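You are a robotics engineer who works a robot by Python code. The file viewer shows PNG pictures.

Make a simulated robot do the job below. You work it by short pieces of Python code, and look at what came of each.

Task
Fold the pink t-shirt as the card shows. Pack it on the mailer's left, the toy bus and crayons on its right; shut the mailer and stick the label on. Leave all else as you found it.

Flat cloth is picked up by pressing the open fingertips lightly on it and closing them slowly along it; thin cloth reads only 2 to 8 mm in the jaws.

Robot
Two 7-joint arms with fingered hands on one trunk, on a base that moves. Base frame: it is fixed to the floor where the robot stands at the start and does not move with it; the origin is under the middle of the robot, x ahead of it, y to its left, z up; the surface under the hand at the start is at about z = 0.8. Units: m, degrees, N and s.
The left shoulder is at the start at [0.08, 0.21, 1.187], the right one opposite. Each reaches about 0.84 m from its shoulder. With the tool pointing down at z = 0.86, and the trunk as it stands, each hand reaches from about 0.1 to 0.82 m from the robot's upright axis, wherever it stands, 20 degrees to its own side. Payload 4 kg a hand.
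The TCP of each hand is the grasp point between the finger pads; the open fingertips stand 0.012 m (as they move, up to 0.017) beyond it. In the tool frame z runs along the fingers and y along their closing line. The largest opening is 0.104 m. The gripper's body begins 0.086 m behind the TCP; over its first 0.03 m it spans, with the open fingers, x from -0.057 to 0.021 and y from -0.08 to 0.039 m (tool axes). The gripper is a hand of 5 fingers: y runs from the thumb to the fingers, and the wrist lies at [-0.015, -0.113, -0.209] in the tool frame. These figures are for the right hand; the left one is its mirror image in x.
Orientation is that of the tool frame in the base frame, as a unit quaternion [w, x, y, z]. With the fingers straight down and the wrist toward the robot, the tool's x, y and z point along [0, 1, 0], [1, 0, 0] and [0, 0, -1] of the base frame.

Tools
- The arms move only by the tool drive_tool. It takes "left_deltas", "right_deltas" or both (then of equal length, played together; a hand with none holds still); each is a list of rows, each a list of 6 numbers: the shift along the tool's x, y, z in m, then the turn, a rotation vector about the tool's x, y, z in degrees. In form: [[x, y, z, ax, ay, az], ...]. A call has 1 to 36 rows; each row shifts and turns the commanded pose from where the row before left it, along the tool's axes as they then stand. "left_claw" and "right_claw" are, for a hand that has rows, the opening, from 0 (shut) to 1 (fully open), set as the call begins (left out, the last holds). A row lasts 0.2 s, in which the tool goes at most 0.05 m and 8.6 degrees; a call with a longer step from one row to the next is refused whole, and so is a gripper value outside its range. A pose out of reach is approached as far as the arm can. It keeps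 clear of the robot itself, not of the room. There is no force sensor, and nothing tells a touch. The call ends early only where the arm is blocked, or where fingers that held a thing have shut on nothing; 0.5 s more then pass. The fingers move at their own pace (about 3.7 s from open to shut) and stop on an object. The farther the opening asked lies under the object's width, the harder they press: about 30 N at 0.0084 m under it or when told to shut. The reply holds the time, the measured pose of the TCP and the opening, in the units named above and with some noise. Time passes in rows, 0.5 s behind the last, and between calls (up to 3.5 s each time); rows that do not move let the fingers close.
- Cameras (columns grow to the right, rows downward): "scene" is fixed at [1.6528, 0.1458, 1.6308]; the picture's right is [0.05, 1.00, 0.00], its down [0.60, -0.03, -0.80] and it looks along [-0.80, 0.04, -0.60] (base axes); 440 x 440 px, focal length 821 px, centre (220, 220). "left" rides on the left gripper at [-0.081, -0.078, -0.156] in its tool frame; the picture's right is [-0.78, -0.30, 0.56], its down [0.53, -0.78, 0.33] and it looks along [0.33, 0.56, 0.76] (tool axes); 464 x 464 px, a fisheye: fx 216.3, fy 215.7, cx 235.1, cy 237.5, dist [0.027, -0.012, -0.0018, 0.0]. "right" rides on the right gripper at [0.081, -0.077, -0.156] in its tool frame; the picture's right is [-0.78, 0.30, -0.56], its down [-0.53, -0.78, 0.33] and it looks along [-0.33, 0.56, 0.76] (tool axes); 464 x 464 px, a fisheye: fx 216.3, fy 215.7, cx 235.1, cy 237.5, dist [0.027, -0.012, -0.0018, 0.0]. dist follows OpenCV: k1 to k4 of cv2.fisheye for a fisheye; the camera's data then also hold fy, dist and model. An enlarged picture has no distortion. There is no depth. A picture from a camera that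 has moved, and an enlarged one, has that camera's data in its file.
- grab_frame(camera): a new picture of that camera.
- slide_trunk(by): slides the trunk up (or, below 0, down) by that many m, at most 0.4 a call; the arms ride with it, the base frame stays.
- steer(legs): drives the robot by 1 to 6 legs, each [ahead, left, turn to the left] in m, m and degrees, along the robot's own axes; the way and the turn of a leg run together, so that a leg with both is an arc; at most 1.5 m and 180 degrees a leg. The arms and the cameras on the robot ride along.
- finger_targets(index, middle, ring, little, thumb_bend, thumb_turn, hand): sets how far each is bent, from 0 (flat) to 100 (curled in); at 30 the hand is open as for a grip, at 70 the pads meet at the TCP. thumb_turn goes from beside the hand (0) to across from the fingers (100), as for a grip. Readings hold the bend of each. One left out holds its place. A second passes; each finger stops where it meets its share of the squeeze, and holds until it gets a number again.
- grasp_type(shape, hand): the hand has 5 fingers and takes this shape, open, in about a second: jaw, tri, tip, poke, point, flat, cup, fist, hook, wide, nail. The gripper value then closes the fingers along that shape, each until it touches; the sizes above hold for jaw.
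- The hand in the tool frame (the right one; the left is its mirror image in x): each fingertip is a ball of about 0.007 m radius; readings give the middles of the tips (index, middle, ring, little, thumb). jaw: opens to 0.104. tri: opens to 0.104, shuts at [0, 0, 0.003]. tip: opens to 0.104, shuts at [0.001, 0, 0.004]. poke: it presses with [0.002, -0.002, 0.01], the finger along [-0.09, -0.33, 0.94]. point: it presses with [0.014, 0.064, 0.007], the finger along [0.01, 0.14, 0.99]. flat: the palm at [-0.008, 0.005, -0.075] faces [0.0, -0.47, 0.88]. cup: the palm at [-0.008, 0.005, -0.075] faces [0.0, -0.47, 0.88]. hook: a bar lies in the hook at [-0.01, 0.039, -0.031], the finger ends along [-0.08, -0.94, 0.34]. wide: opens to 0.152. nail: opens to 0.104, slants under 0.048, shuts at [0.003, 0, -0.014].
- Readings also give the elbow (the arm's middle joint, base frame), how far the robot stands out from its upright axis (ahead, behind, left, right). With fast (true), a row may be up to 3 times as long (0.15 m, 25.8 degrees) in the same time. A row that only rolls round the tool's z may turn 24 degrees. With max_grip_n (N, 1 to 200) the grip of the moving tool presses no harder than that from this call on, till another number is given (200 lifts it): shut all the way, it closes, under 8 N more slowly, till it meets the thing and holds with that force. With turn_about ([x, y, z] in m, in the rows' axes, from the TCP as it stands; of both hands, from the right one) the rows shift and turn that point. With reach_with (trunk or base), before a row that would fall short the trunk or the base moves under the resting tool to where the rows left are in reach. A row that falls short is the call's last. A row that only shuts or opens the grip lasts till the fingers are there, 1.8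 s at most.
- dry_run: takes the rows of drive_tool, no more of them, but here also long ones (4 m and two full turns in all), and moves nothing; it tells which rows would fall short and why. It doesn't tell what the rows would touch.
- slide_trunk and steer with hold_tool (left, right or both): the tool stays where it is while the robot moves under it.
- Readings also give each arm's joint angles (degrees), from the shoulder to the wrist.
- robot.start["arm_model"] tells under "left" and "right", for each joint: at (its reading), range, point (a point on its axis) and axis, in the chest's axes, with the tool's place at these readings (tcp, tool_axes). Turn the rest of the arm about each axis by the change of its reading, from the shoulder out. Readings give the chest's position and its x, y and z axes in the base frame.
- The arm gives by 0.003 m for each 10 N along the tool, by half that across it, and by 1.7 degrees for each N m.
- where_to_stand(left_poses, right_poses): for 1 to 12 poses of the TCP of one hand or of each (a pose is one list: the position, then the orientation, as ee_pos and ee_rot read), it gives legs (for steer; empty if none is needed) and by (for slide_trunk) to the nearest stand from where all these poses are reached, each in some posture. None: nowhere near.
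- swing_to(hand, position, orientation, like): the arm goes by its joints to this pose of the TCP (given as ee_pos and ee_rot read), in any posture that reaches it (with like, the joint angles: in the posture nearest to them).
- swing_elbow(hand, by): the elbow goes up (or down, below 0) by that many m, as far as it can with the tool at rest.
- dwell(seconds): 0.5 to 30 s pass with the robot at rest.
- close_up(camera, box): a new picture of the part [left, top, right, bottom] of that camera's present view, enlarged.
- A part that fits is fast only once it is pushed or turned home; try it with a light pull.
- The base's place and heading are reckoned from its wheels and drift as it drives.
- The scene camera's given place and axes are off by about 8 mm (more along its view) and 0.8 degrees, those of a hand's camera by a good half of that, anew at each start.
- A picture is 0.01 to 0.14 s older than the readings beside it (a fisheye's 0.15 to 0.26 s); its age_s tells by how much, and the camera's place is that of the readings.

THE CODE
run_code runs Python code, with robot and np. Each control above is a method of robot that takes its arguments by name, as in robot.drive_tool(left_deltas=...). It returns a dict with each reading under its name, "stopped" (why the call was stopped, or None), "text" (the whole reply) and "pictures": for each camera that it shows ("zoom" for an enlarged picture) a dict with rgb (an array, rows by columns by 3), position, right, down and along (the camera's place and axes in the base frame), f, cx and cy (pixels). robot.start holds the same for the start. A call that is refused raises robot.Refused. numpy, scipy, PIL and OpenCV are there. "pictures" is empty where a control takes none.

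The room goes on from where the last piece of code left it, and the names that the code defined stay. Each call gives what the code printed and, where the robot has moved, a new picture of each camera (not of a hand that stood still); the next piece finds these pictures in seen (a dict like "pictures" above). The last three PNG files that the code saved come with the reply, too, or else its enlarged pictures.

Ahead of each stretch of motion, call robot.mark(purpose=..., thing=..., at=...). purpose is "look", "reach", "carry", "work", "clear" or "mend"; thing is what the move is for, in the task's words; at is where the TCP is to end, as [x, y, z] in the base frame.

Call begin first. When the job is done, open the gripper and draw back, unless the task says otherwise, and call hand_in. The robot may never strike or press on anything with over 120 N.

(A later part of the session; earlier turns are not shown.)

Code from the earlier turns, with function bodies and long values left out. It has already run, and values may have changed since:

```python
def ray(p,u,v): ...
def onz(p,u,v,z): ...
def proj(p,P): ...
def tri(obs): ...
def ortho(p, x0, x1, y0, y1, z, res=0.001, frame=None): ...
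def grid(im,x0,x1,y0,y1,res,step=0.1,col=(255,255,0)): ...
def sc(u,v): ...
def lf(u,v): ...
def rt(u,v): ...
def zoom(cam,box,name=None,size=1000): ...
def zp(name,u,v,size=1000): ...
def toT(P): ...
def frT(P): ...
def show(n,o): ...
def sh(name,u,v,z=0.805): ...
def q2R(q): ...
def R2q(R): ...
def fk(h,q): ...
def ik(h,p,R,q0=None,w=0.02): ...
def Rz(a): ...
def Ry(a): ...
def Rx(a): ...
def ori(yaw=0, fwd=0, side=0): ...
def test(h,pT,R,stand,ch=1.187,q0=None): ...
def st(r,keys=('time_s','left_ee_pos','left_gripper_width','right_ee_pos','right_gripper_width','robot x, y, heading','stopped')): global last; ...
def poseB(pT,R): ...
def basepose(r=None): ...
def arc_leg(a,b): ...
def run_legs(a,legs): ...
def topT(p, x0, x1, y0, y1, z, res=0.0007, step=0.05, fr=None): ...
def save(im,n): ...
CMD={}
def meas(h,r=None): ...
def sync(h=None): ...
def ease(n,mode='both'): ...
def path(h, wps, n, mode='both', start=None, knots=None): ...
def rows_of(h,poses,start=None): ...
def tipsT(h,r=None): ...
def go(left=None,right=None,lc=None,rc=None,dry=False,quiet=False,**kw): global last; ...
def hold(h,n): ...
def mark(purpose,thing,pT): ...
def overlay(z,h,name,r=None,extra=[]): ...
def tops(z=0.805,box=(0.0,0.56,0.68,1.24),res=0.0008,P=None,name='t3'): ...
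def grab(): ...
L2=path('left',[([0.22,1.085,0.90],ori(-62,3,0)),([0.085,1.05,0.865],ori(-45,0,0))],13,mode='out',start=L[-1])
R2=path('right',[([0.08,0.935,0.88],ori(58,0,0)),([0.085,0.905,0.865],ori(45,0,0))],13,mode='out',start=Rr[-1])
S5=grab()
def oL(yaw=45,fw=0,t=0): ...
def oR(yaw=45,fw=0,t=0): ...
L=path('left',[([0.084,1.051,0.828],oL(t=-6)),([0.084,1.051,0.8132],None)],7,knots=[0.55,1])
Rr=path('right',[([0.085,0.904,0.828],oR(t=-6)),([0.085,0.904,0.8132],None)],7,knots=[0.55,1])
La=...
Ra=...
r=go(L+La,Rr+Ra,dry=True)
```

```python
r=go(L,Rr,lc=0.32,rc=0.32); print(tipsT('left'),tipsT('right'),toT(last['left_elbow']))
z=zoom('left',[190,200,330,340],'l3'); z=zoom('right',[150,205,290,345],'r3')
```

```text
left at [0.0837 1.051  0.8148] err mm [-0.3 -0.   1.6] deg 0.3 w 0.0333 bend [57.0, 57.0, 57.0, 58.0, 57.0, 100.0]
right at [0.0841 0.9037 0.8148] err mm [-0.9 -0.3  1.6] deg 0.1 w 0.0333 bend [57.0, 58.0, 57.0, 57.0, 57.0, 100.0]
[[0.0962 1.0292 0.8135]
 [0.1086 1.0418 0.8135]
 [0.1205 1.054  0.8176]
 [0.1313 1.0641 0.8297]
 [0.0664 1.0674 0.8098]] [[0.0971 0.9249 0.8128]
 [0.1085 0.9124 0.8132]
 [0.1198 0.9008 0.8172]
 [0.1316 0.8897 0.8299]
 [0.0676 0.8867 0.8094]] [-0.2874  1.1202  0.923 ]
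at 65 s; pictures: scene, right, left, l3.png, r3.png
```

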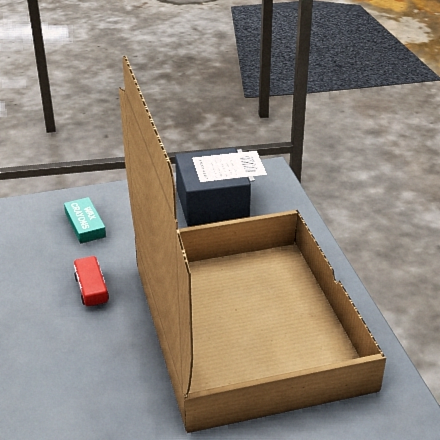

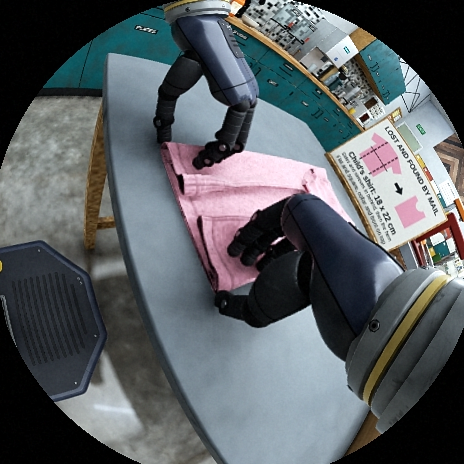

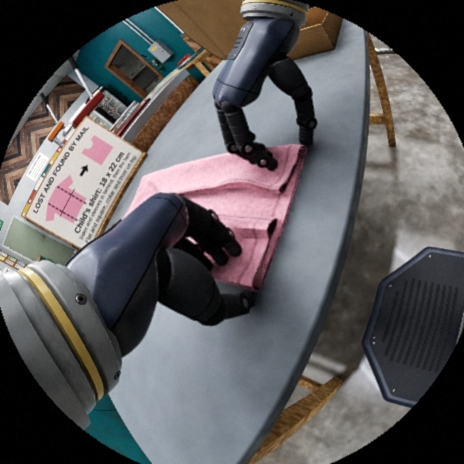

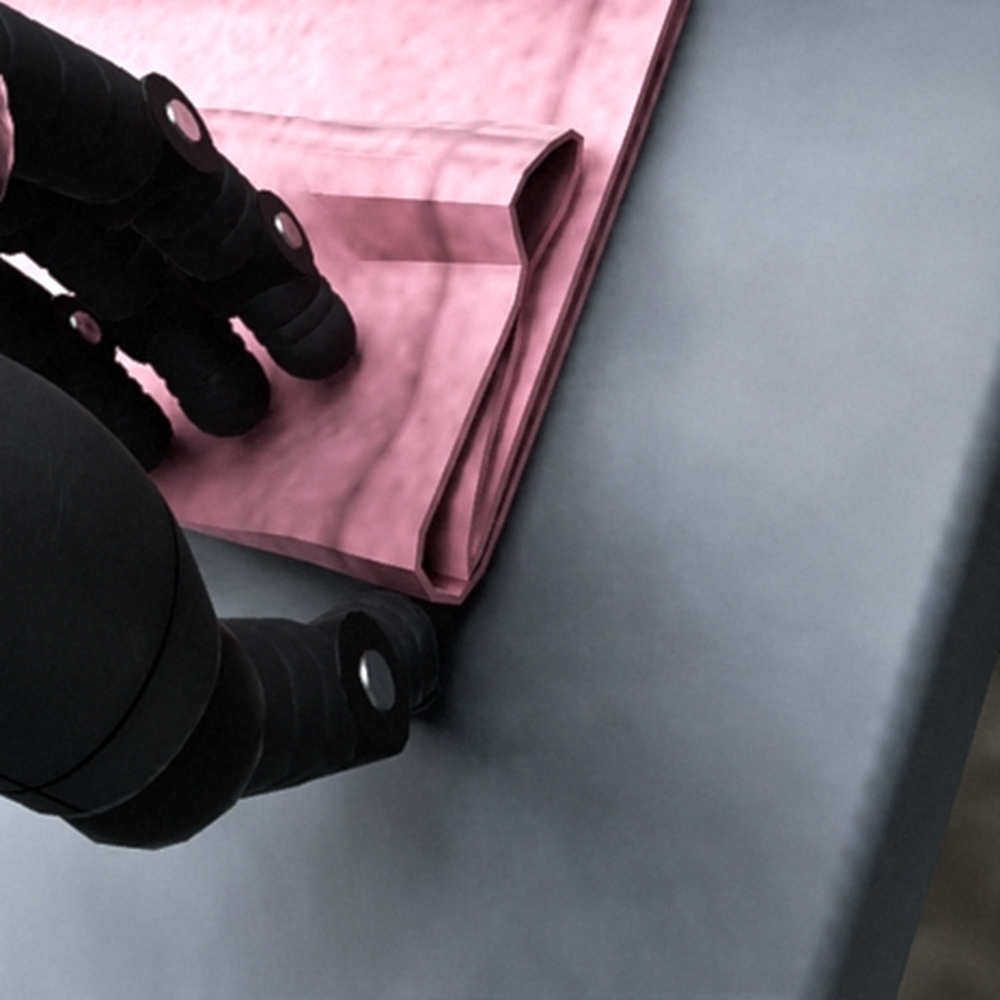

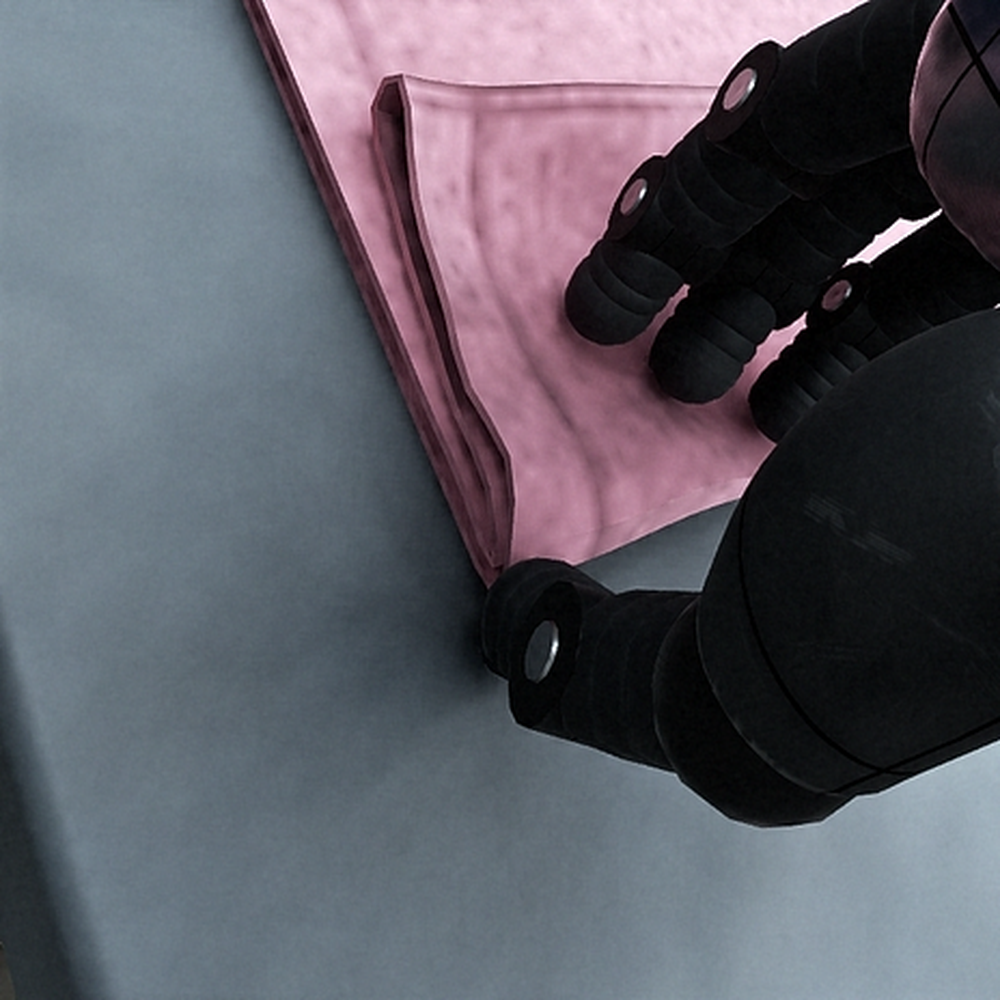

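```python
mark('work','pink t-shirt (fold the hem up)',[0.461,0.928,0.84])
L=path('left',[([0.095,1.042,0.8135],None)],6,'lin'); L+=[L[-1]]*2
Rr=path('right',[([0.096,0.913,0.8135],None)],6,'lin'); Rr+=[Rr[-1]]*2
L+=path('left',[([0.108,1.042,0.84],oL(t=-4)),([0.16,1.044,0.90],oL(fw=2))],7,start=L[-1])
Rr+=path('right',[([0.109,0.913,0.84],oR(t=-4)),([0.16,0.915,0.90],oR(fw=2))],7,start=Rr[-1])
r=go(L,Rr,lc=0,rc=0)
z=zoom('left',[170,130,370,330],'l3'); z=zoom('right',[110,130,310,330],'r3')
```

```text
left at [0.16   1.0458 0.8997] err mm [ 0.   1.8 -0.3] deg 0.3 w 0.0 bend [68.0, 72.0, 72.0, 72.0, 70.0, 100.0]
right at [0.1596 0.9159 0.8999] err mm [-0.4  0.9 -0.1] deg 0.3 w 0.0 bend [70.0, 70.0, 72.0, 72.0, 70.0, 100.0]
at 70 s; pictures: scene, right, left, l3.png, r3.png
```

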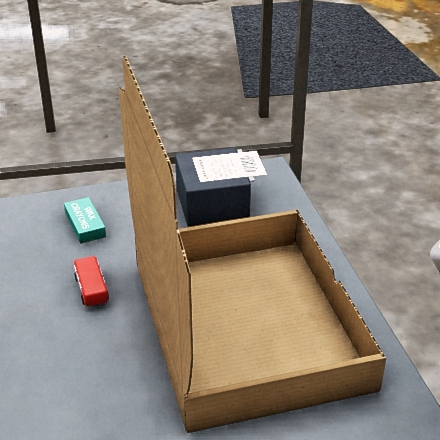

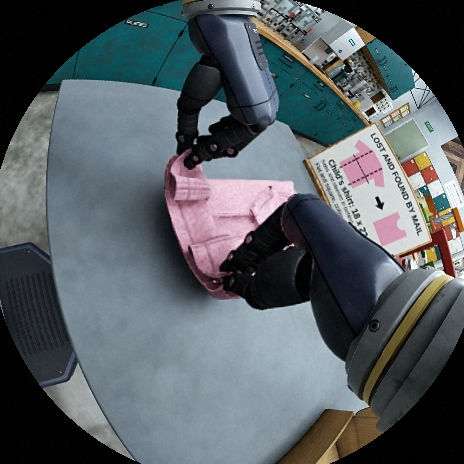

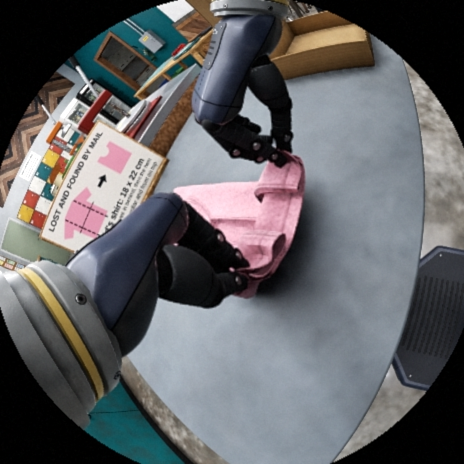

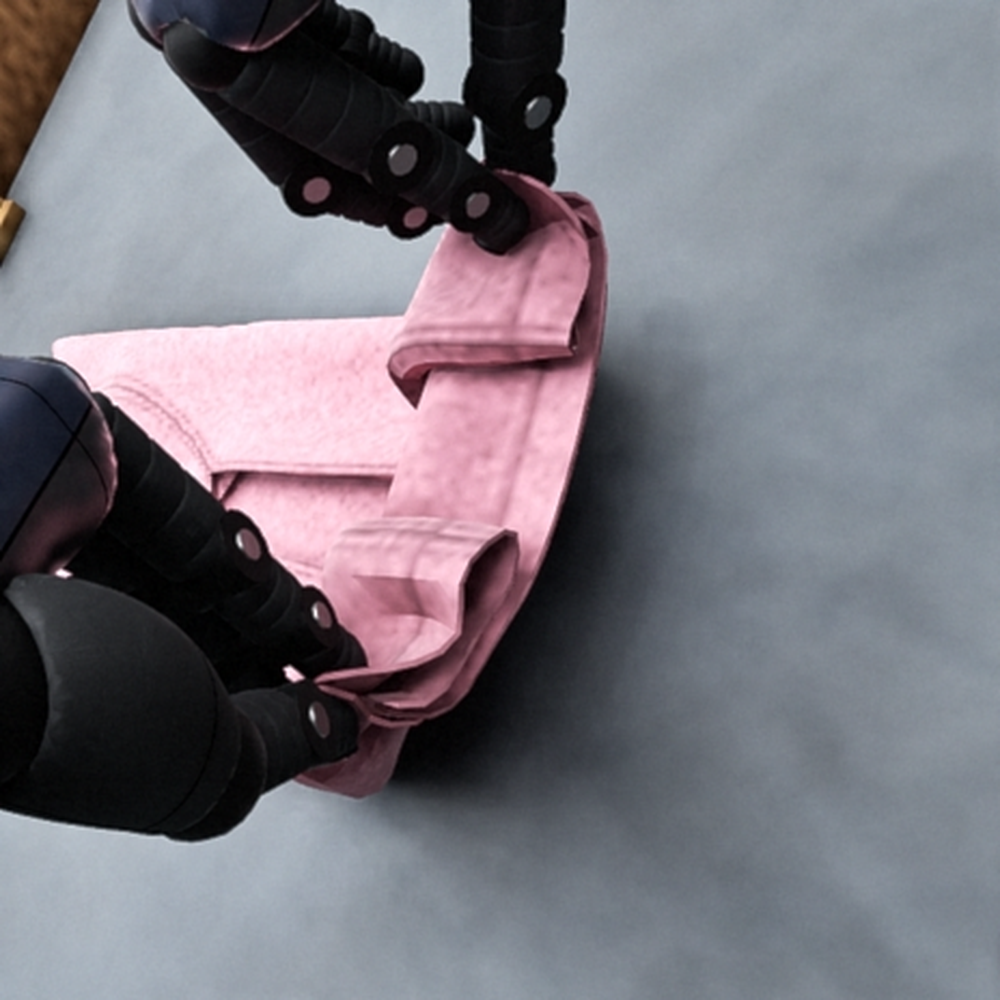

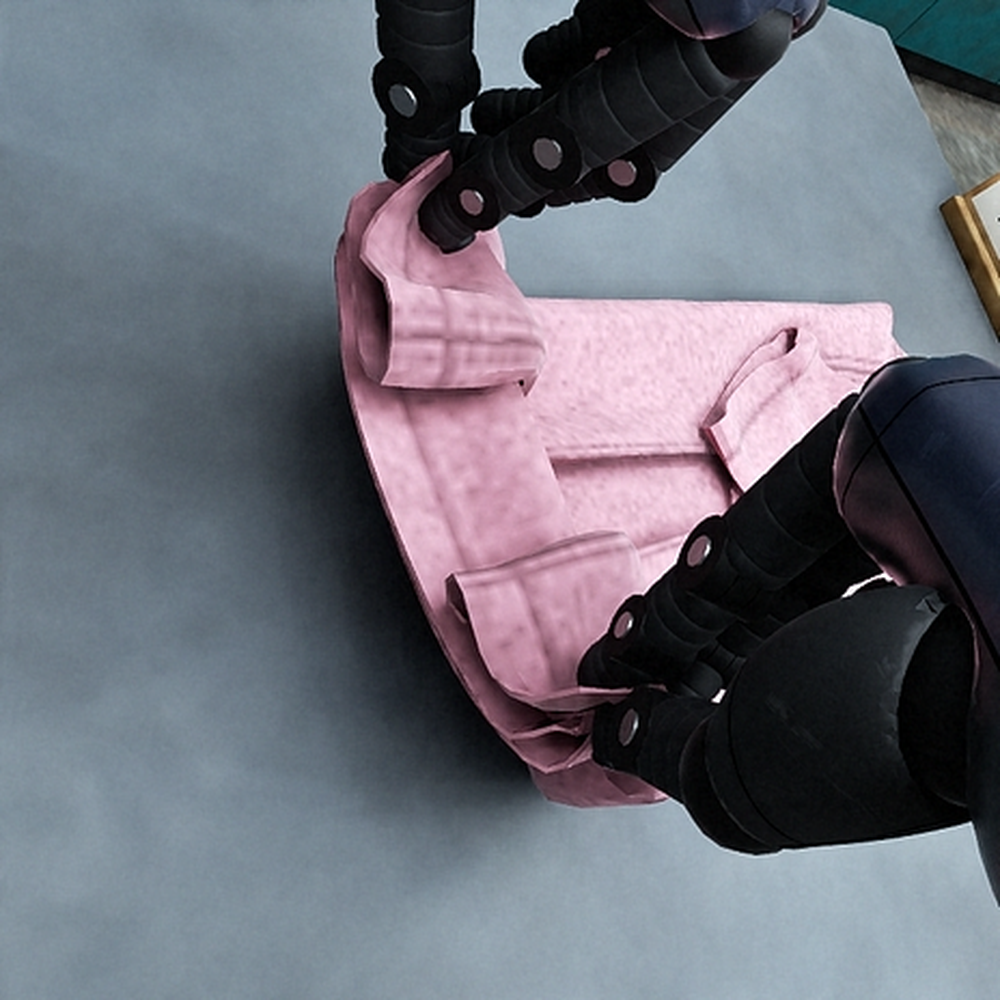

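```python
L=path('left',[([0.28,1.049,0.995],oL(42,fw=2)),([0.385,1.053,0.925],oL(37,fw=-4)),([0.458,1.056,0.85],oL(33,fw=-9))],18)
Rr=path('right',[([0.28,0.921,0.995],oR(42,fw=2)),([0.385,0.925,0.925],oR(37,fw=-4)),([0.458,0.928,0.85],oR(33,fw=-9))],18)
r=go(L,Rr,dry=True)
if 'every row is in reach' in r['text']:
    r=go(L,Rr); print(toT(last['left_elbow']),last['left_joint angles'])
    z=zoom('left',[170,130,400,360],'l3'); z=zoom('right',[80,130,310,360],'r3'); tops(0.815,(0.2,0.6,0.8,1.2),0.0006,P=grab())
```

```text
left rows 18 max step 0.029 1.5
right rows 18 max step 0.029 1.5
every row is in reach
left fingertips at the last pose, as now bent (base frame): [[1.455, 0.113, 0.845], [1.473, 0.111, 0.845], [1.489, 0.104, 0.848], [1.503, 0.095, 0.858], [1.466, 0.12, 0.848]]
right fingertips at the last pose, as now bent (base frame): [[1.343, 0.089, 0.847], [1.332, 0.076, 0.843], [1.317, 0.067, 0.848], [1.308, 0.053, 0.859], [1.33, 0.091, 0.849]]
left at [0.4572 1.0581 0.8502] err mm [-0.8  2.1  0.2] deg 0.5 w 0.0 bend [68.0, 72.0, 72.0, 72.0, 71.0, 100.0]
right at [0.4577 0.9287 0.8511] err mm [-0.3  0.7  1.1] deg 0.3 w 0.0 bend [70.0, 70.0, 72.0, 72.0, 70.0, 100.0]
[0.1069 1.205  1.056 ] [0.2, 67.3, -30.9, 25.6, 44.4, -63.5, -23.3]
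at 80 s; pictures: scene, right, left, l3.png, r3.png, t3.png
```

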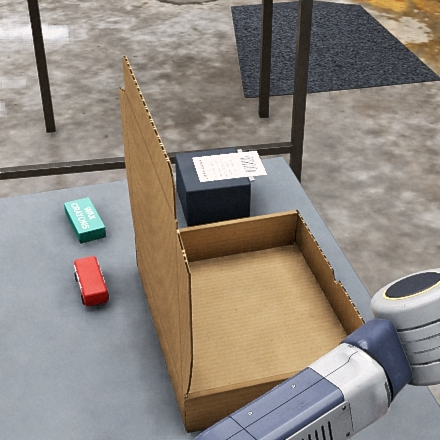

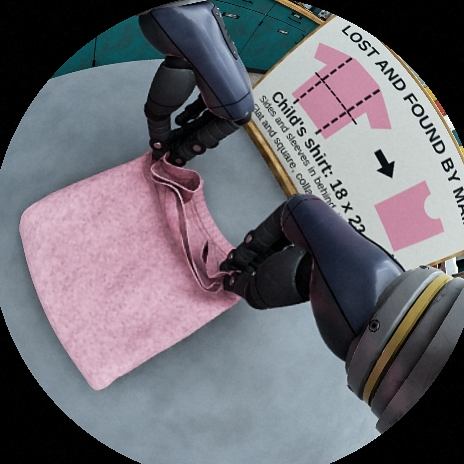

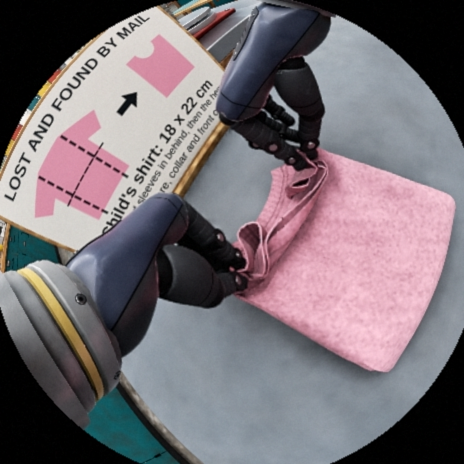

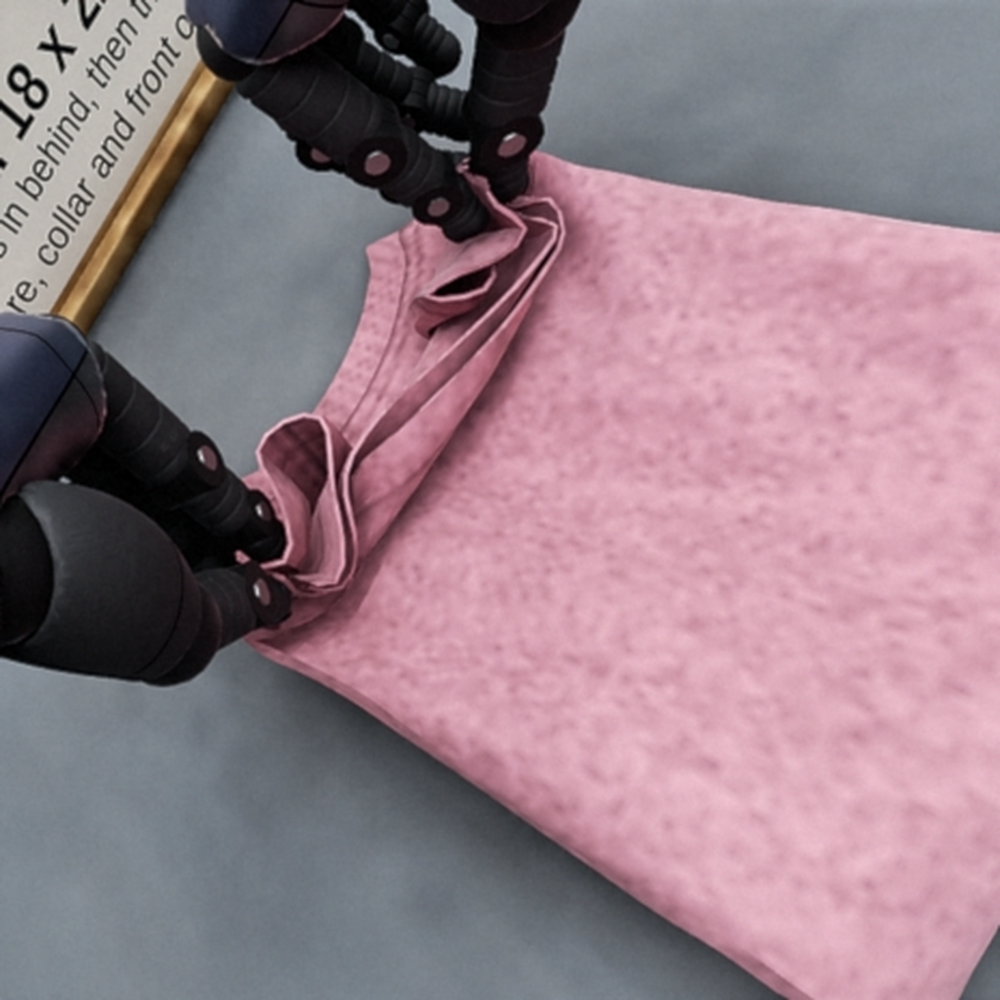

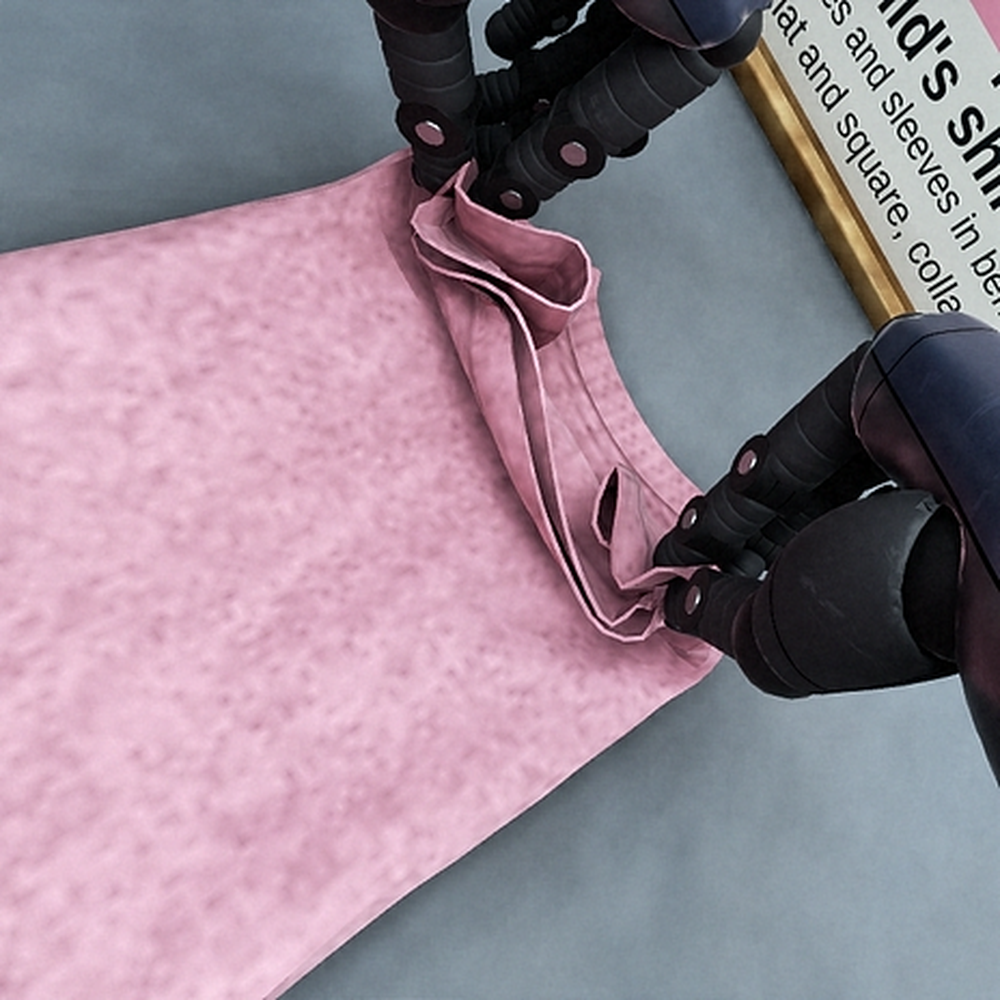

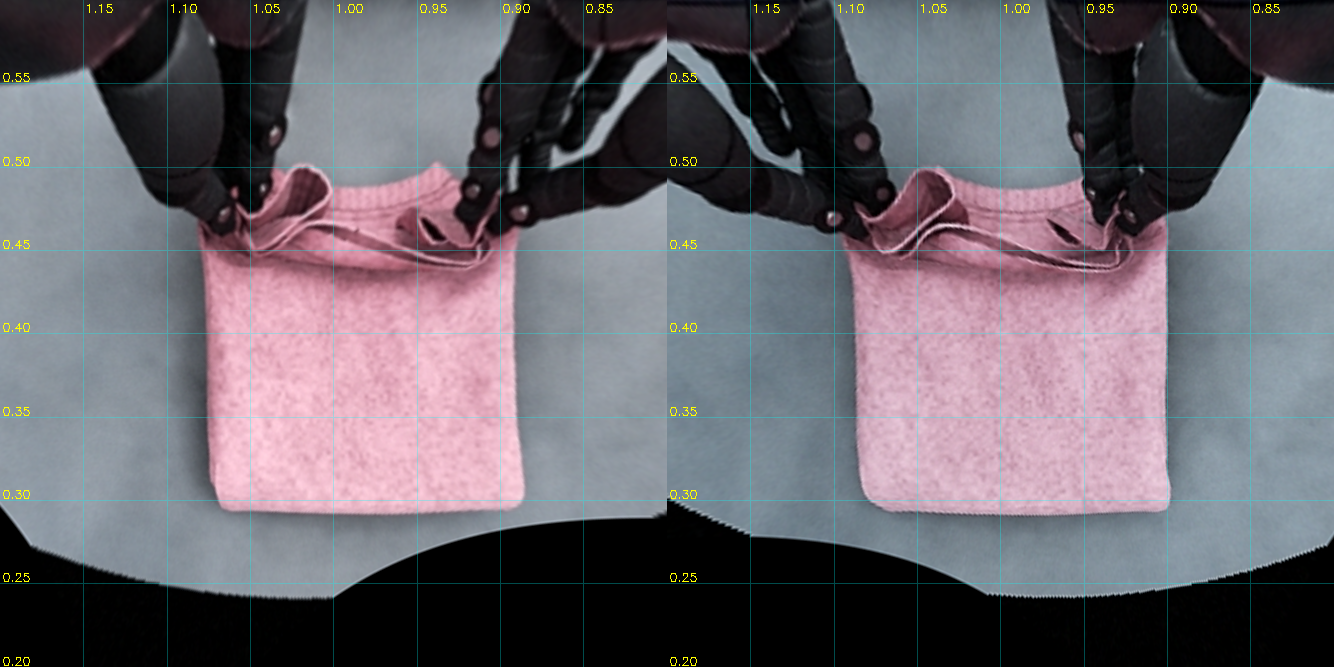

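```python
mark('work','pink t-shirt (smooth the hem down)',[0.515,0.935,0.845])
L=hold('left',2)+path('left',[([0.472,1.052,0.845],oL(33,fw=2)),([0.495,1.048,0.842],oL(32,fw=11)),([0.517,1.046,0.842],oL(31,fw=17))],9,knots=[0.3,0.65,1])
Rr=hold('right',2)+path('right',[([0.472,0.932,0.845],oR(33,fw=2)),([0.495,0.936,0.842],oR(32,fw=11)),([0.517,0.937,0.842],oR(31,fw=17))],9,knots=[0.3,0.65,1])
r=go(L,Rr,dry=True)
if 'every row is in reach' in r['text']:
    r=go(L,Rr,lc=0.25,rc=0.25); print(tipsT('left'),tipsT('right'))
    z=zoom('left',[170,130,400,360],'l3'); z=zoom('right',[80,130,310,360],'r3'); tops(0.815,(0.2,0.6,0.8,1.2),0.0006,P=grab())
```

```text
left rows 11 max step 0.010 5.2
right rows 11 max step 0.010 5.2
every row is in reach
left fingertips at the last pose, as now bent (base frame): [[1.458, 0.051, 0.837], [1.476, 0.05, 0.84], [1.492, 0.045, 0.846], [1.505, 0.042, 0.861], [1.468, 0.059, 0.838]]
right fingertips at the last pose, as now bent (base frame): [[1.364, 0.032, 0.839], [1.353, 0.018, 0.84], [1.337, 0.012, 0.847], [1.327, 0.004, 0.861], [1.352, 0.033, 0.839]]
left at [0.5161 1.0488 0.8417] err mm [-0.9  2.8 -0.3] deg 0.3 w 0.0242 bend [60.0, 60.0, 60.0, 60.0, 61.0, 100.0]
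right at [0.5165 0.9379 0.8427] err mm [-0.5  0.9  0.7] deg 0.2 w 0.0275 bend [60.0, 60.0, 60.0, 60.0, 59.0, 100.0]
[[0.5311 1.0329 0.8418]
 [0.5391 1.0483 0.8447]
 [0.5474 1.0603 0.8506]
 [0.5522 1.0738 0.8644]
 [0.4999 1.0596 0.8337]] [[0.5315 0.9535 0.8429]
 [0.5395 0.9391 0.8457]
 [0.546  0.9246 0.852 ]
 [0.5528 0.9126 0.8653]
 [0.5002 0.9273 0.8344]]
at 84 s; pictures: scene, right, left, l3.png, r3.png, t3.png
```

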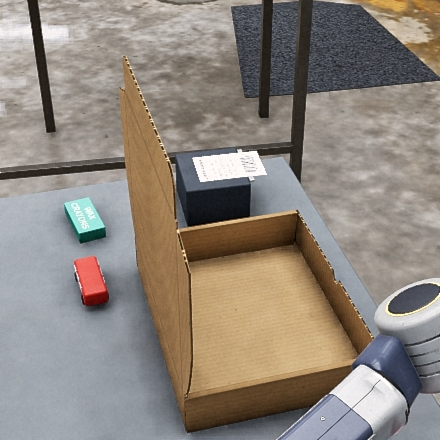

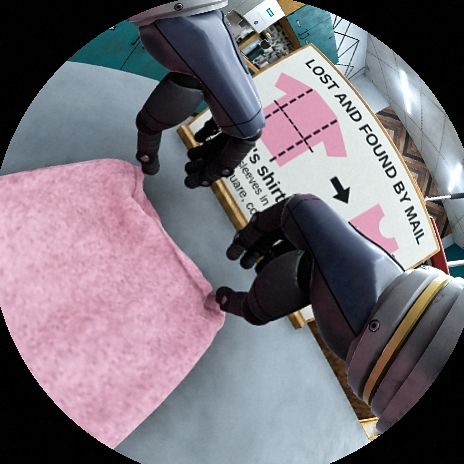

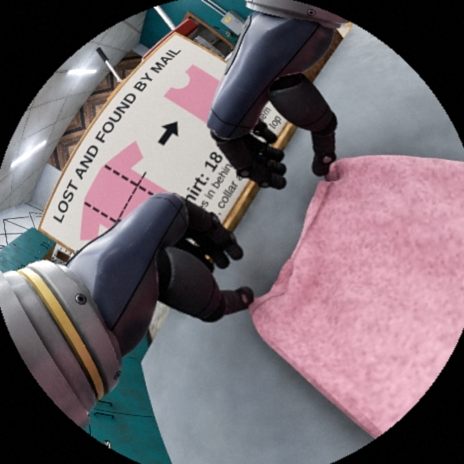

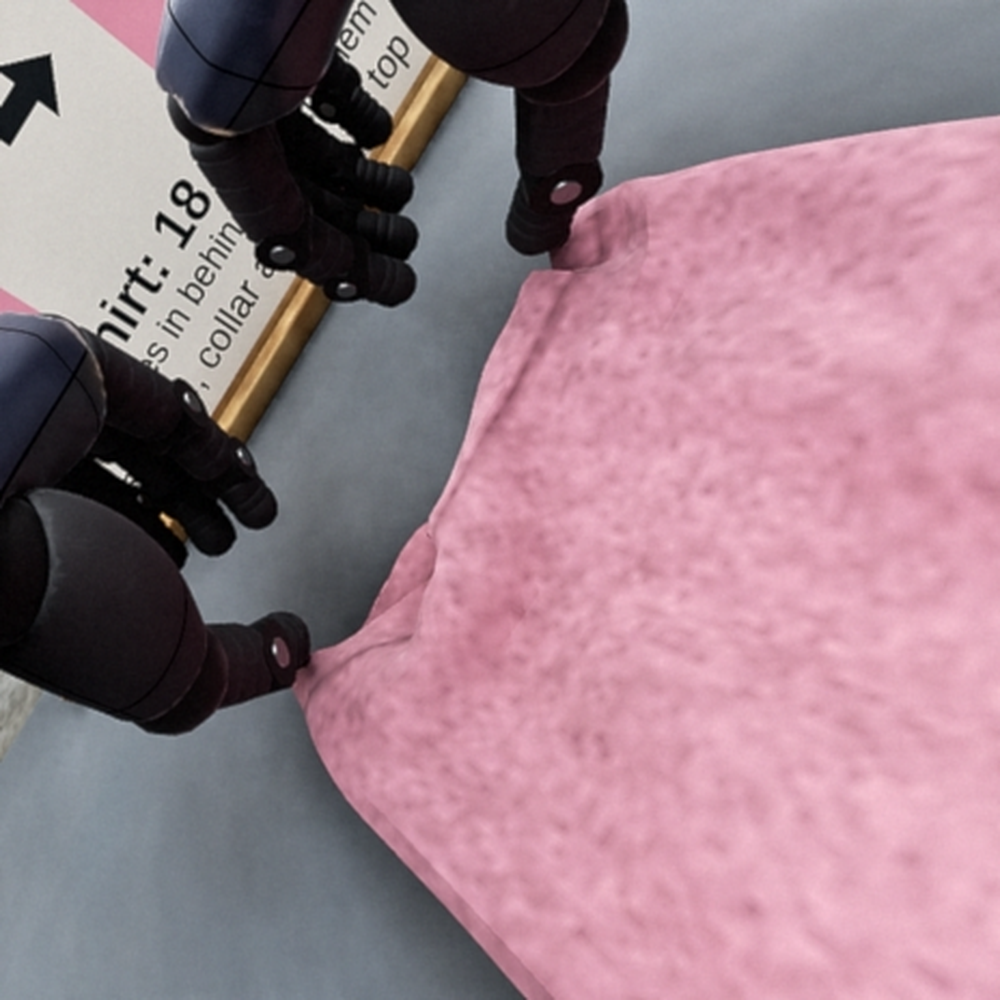

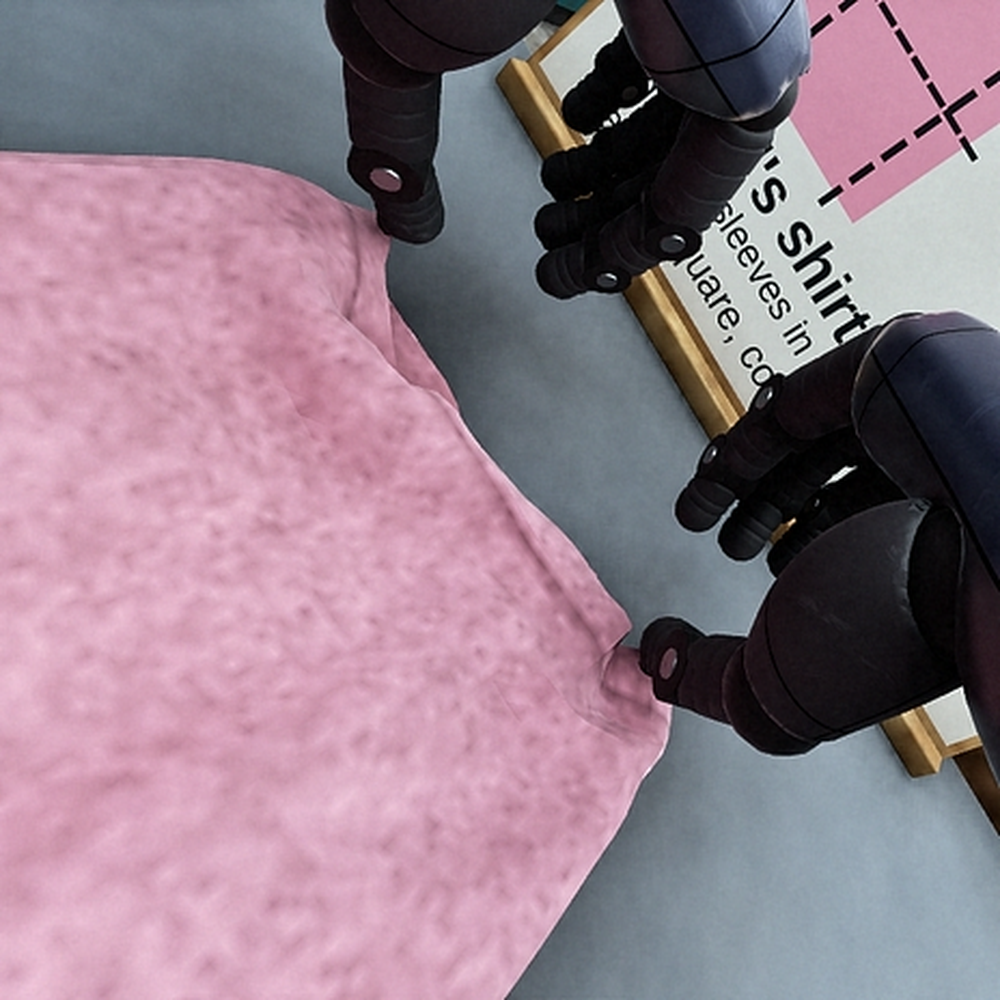

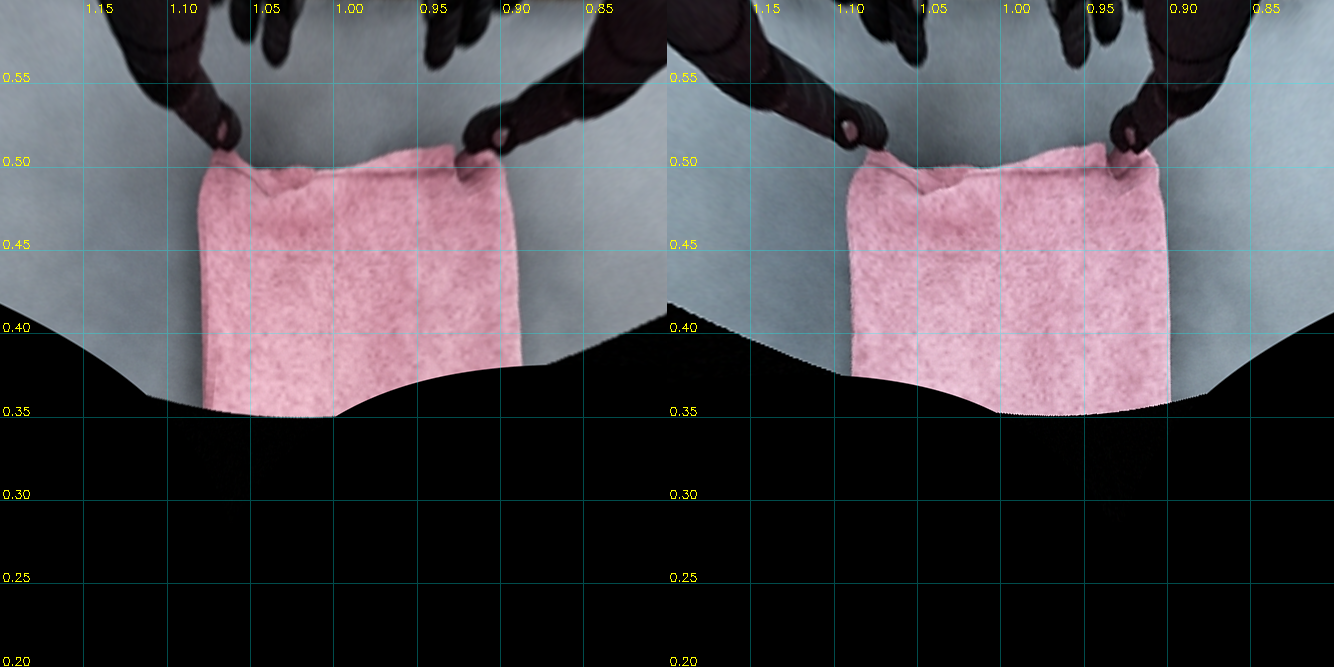

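```python
mark('reach','pink t-shirt (folded edge)',[0.305,0.925,0.82])
L=path('left',[([0.505,1.05,0.872],oL(31,fw=14)),([0.39,1.053,0.885],oL(31,fw=6)),([0.297,1.053,0.862],oL(31,t=-10))],13,knots=[0.22,0.6,1])
Rr=path('right',[([0.505,0.933,0.872],oR(31,fw=14)),([0.39,0.925,0.885],oR(31,fw=6)),([0.297,0.921,0.862],oR(31,t=-10))],13,knots=[0.22,0.6,1])
r=go(L,Rr,dry=True)
if 'every row is in reach' in r['text']:
    r=go(L,Rr,lc=0.40,rc=0.40); print(tipsT('left'),tipsT('right'))
    zl=zoom('left',[170,130,370,330],'l3'); zr=zoom('right',[110,130,310,330],'r3'); tops(0.815,(0.2,0.6,0.8,1.2),0.0006,P=grab())
```

```text
left rows 13 max step 0.033 1.9
right rows 13 max step 0.033 1.9
every row is in reach
left fingertips at the last pose, as now bent (base frame): [[1.414, 0.253, 0.862], [1.43, 0.247, 0.862], [1.445, 0.242, 0.866], [1.46, 0.238, 0.878], [1.433, 0.289, 0.855]]
right fingertips at the last pose, as now bent (base frame): [[1.315, 0.232, 0.862], [1.302, 0.22, 0.862], [1.29, 0.21, 0.866], [1.278, 0.199, 0.878], [1.283, 0.258, 0.856]]
left at [0.2965 1.0549 0.8619] err mm [-0.5  1.9 -0.1] deg 0.2 w 0.0386 bend [54.0, 54.0, 54.0, 54.0, 55.0, 100.0]
right at [0.2963 0.9216 0.862 ] err mm [-0.7  0.6  0. ] deg 0.2 w 0.0422 bend [54.0, 54.0, 54.0, 54.0, 53.0, 100.0]
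[[0.317  1.0354 0.8628]
 [0.3264 1.0495 0.8631]
 [0.3356 1.063  0.8669]
 [0.3425 1.0778 0.8787]
 [0.2738 1.0691 0.8535]] [[0.3171 0.9414 0.8626]
 [0.3263 0.9267 0.8626]
 [0.3338 0.9132 0.8674]
 [0.3425 0.899  0.8796]
 [0.272  0.907  0.8542]]
at 87 s; pictures: scene, right, left, l3.png, r3.png, t3.png
```

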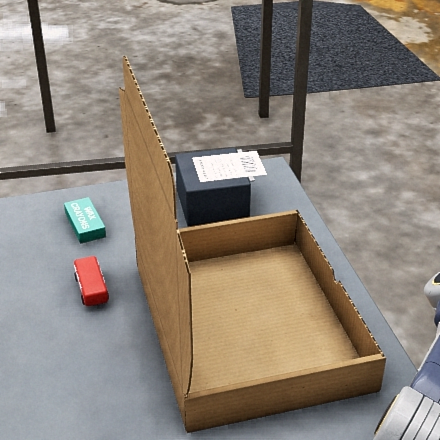

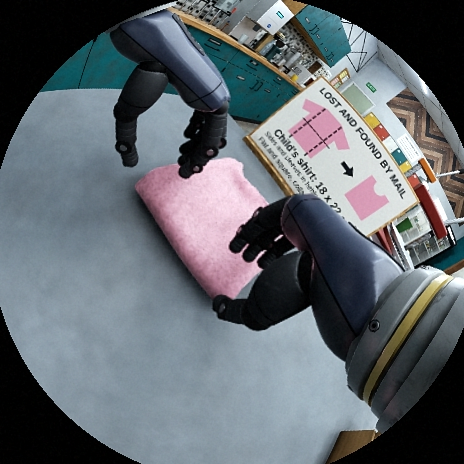

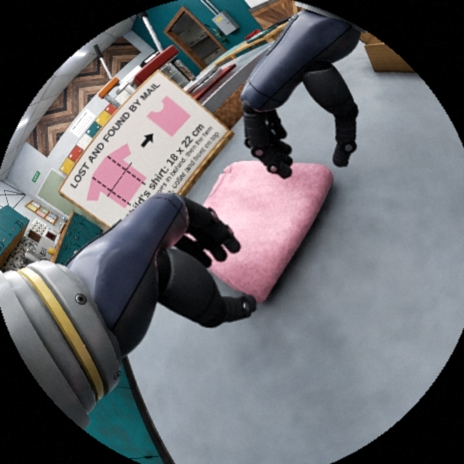

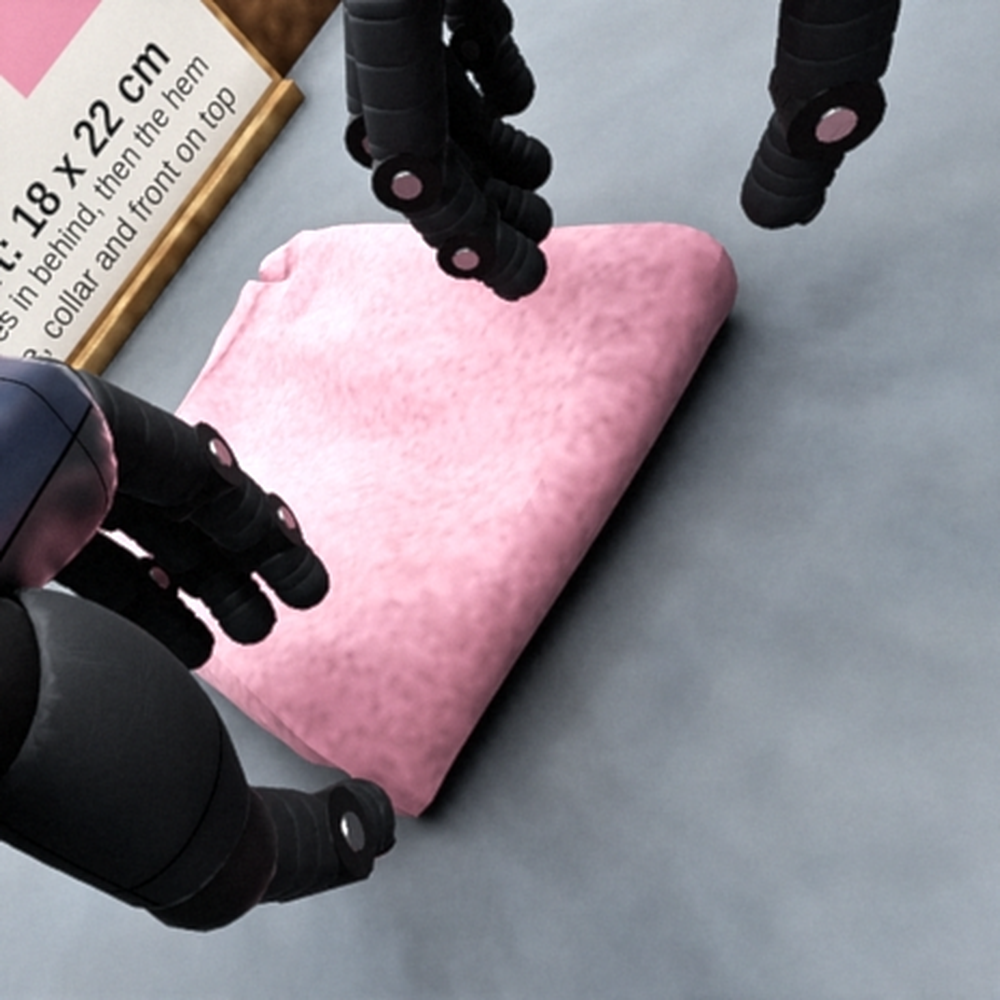

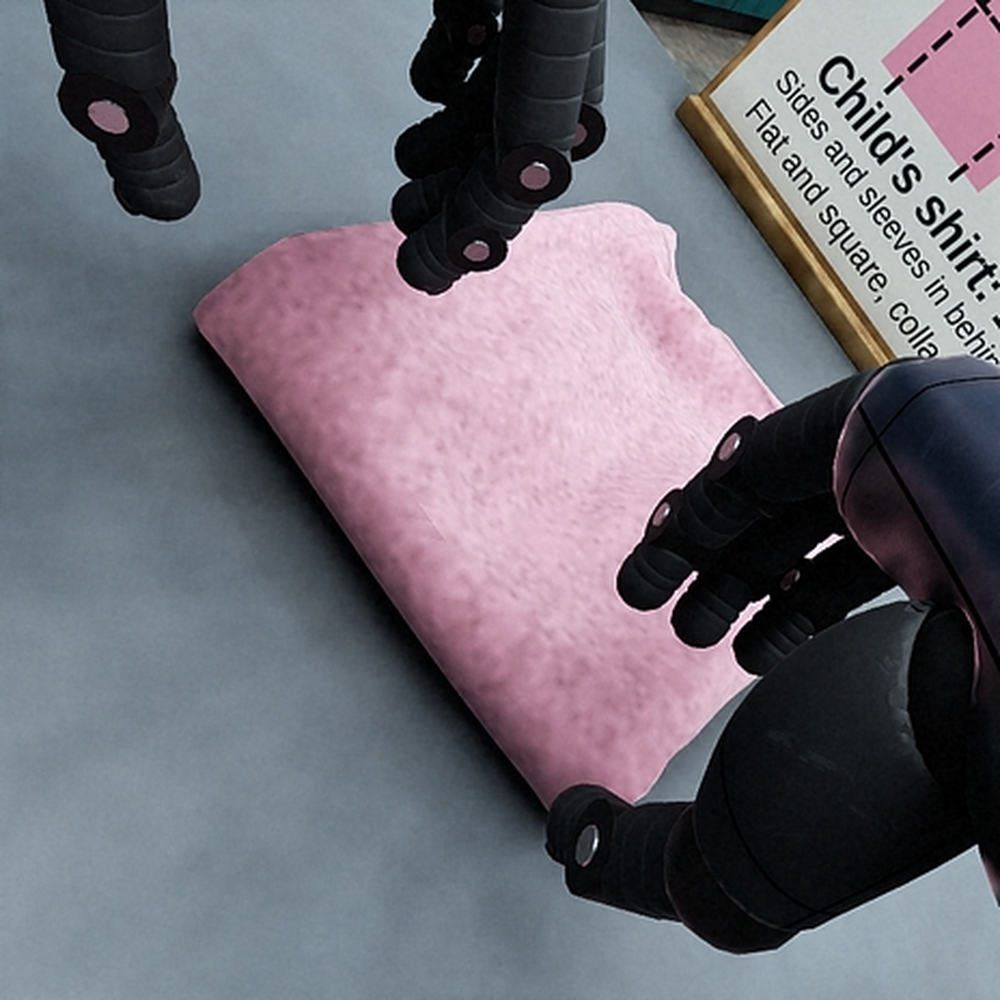

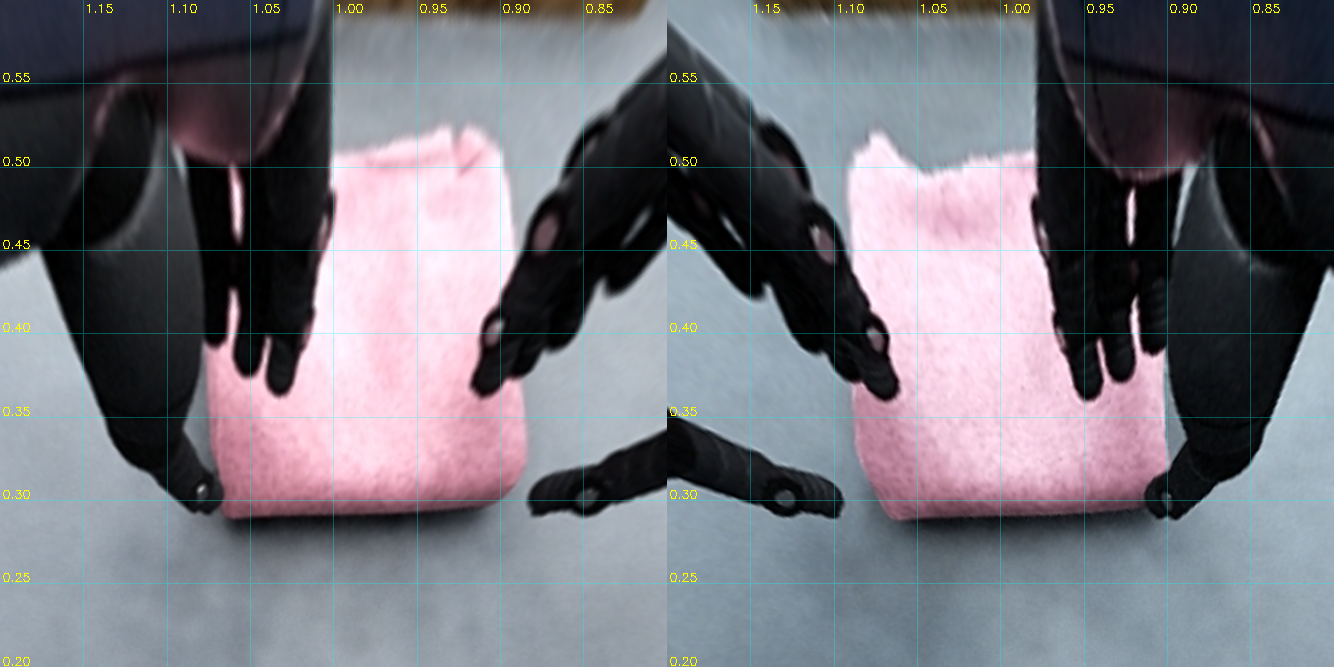

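```python
L=path('left',[([0.305,1.047,0.835],oL(31,t=-13)),([0.307,1.046,0.8165],None)],7,knots=[0.55,1])
Rr=path('right',[([0.309,0.923,0.835],oR(31,t=-13)),([0.311,0.924,0.8165],None)],7,knots=[0.55,1])
r=go(L,Rr); print(tipsT('left'),tipsT('right'))
zl=zoom('left',[170,130,370,330],'l4')
eL=meas('left')[0][2]-CMD['left'][0][2]; eR=meas('right')[0][2]-CMD['right'][0][2]
print(eL,eR)
```

```text
left at [0.3059 1.0481 0.819 ] err mm [-1.1  2.1  2.5] deg 0.2 w 0.0389 bend [54.0, 54.0, 54.0, 54.0, 55.0, 100.0]
right at [0.31   0.9251 0.8187] err mm [-1.   1.1  2.2] deg 0.2 w 0.0424 bend [54.0, 54.0, 54.0, 54.0, 53.0, 100.0]
[[0.3263 1.0287 0.8213]
 [0.3357 1.0427 0.8217]
 [0.3448 1.0564 0.8256]
 [0.351  1.0715 0.8373]
 [0.283  1.0616 0.81  ]] [[0.3307 0.9448 0.8208]
 [0.3399 0.9302 0.8209]
 [0.3472 0.9165 0.8257]
 [0.3554 0.902  0.8378]
 [0.2873 0.9109 0.8097]]
0.0024999999999999467 0.0021999999999999797
at 90 s; pictures: scene, right, left, l4.png
```

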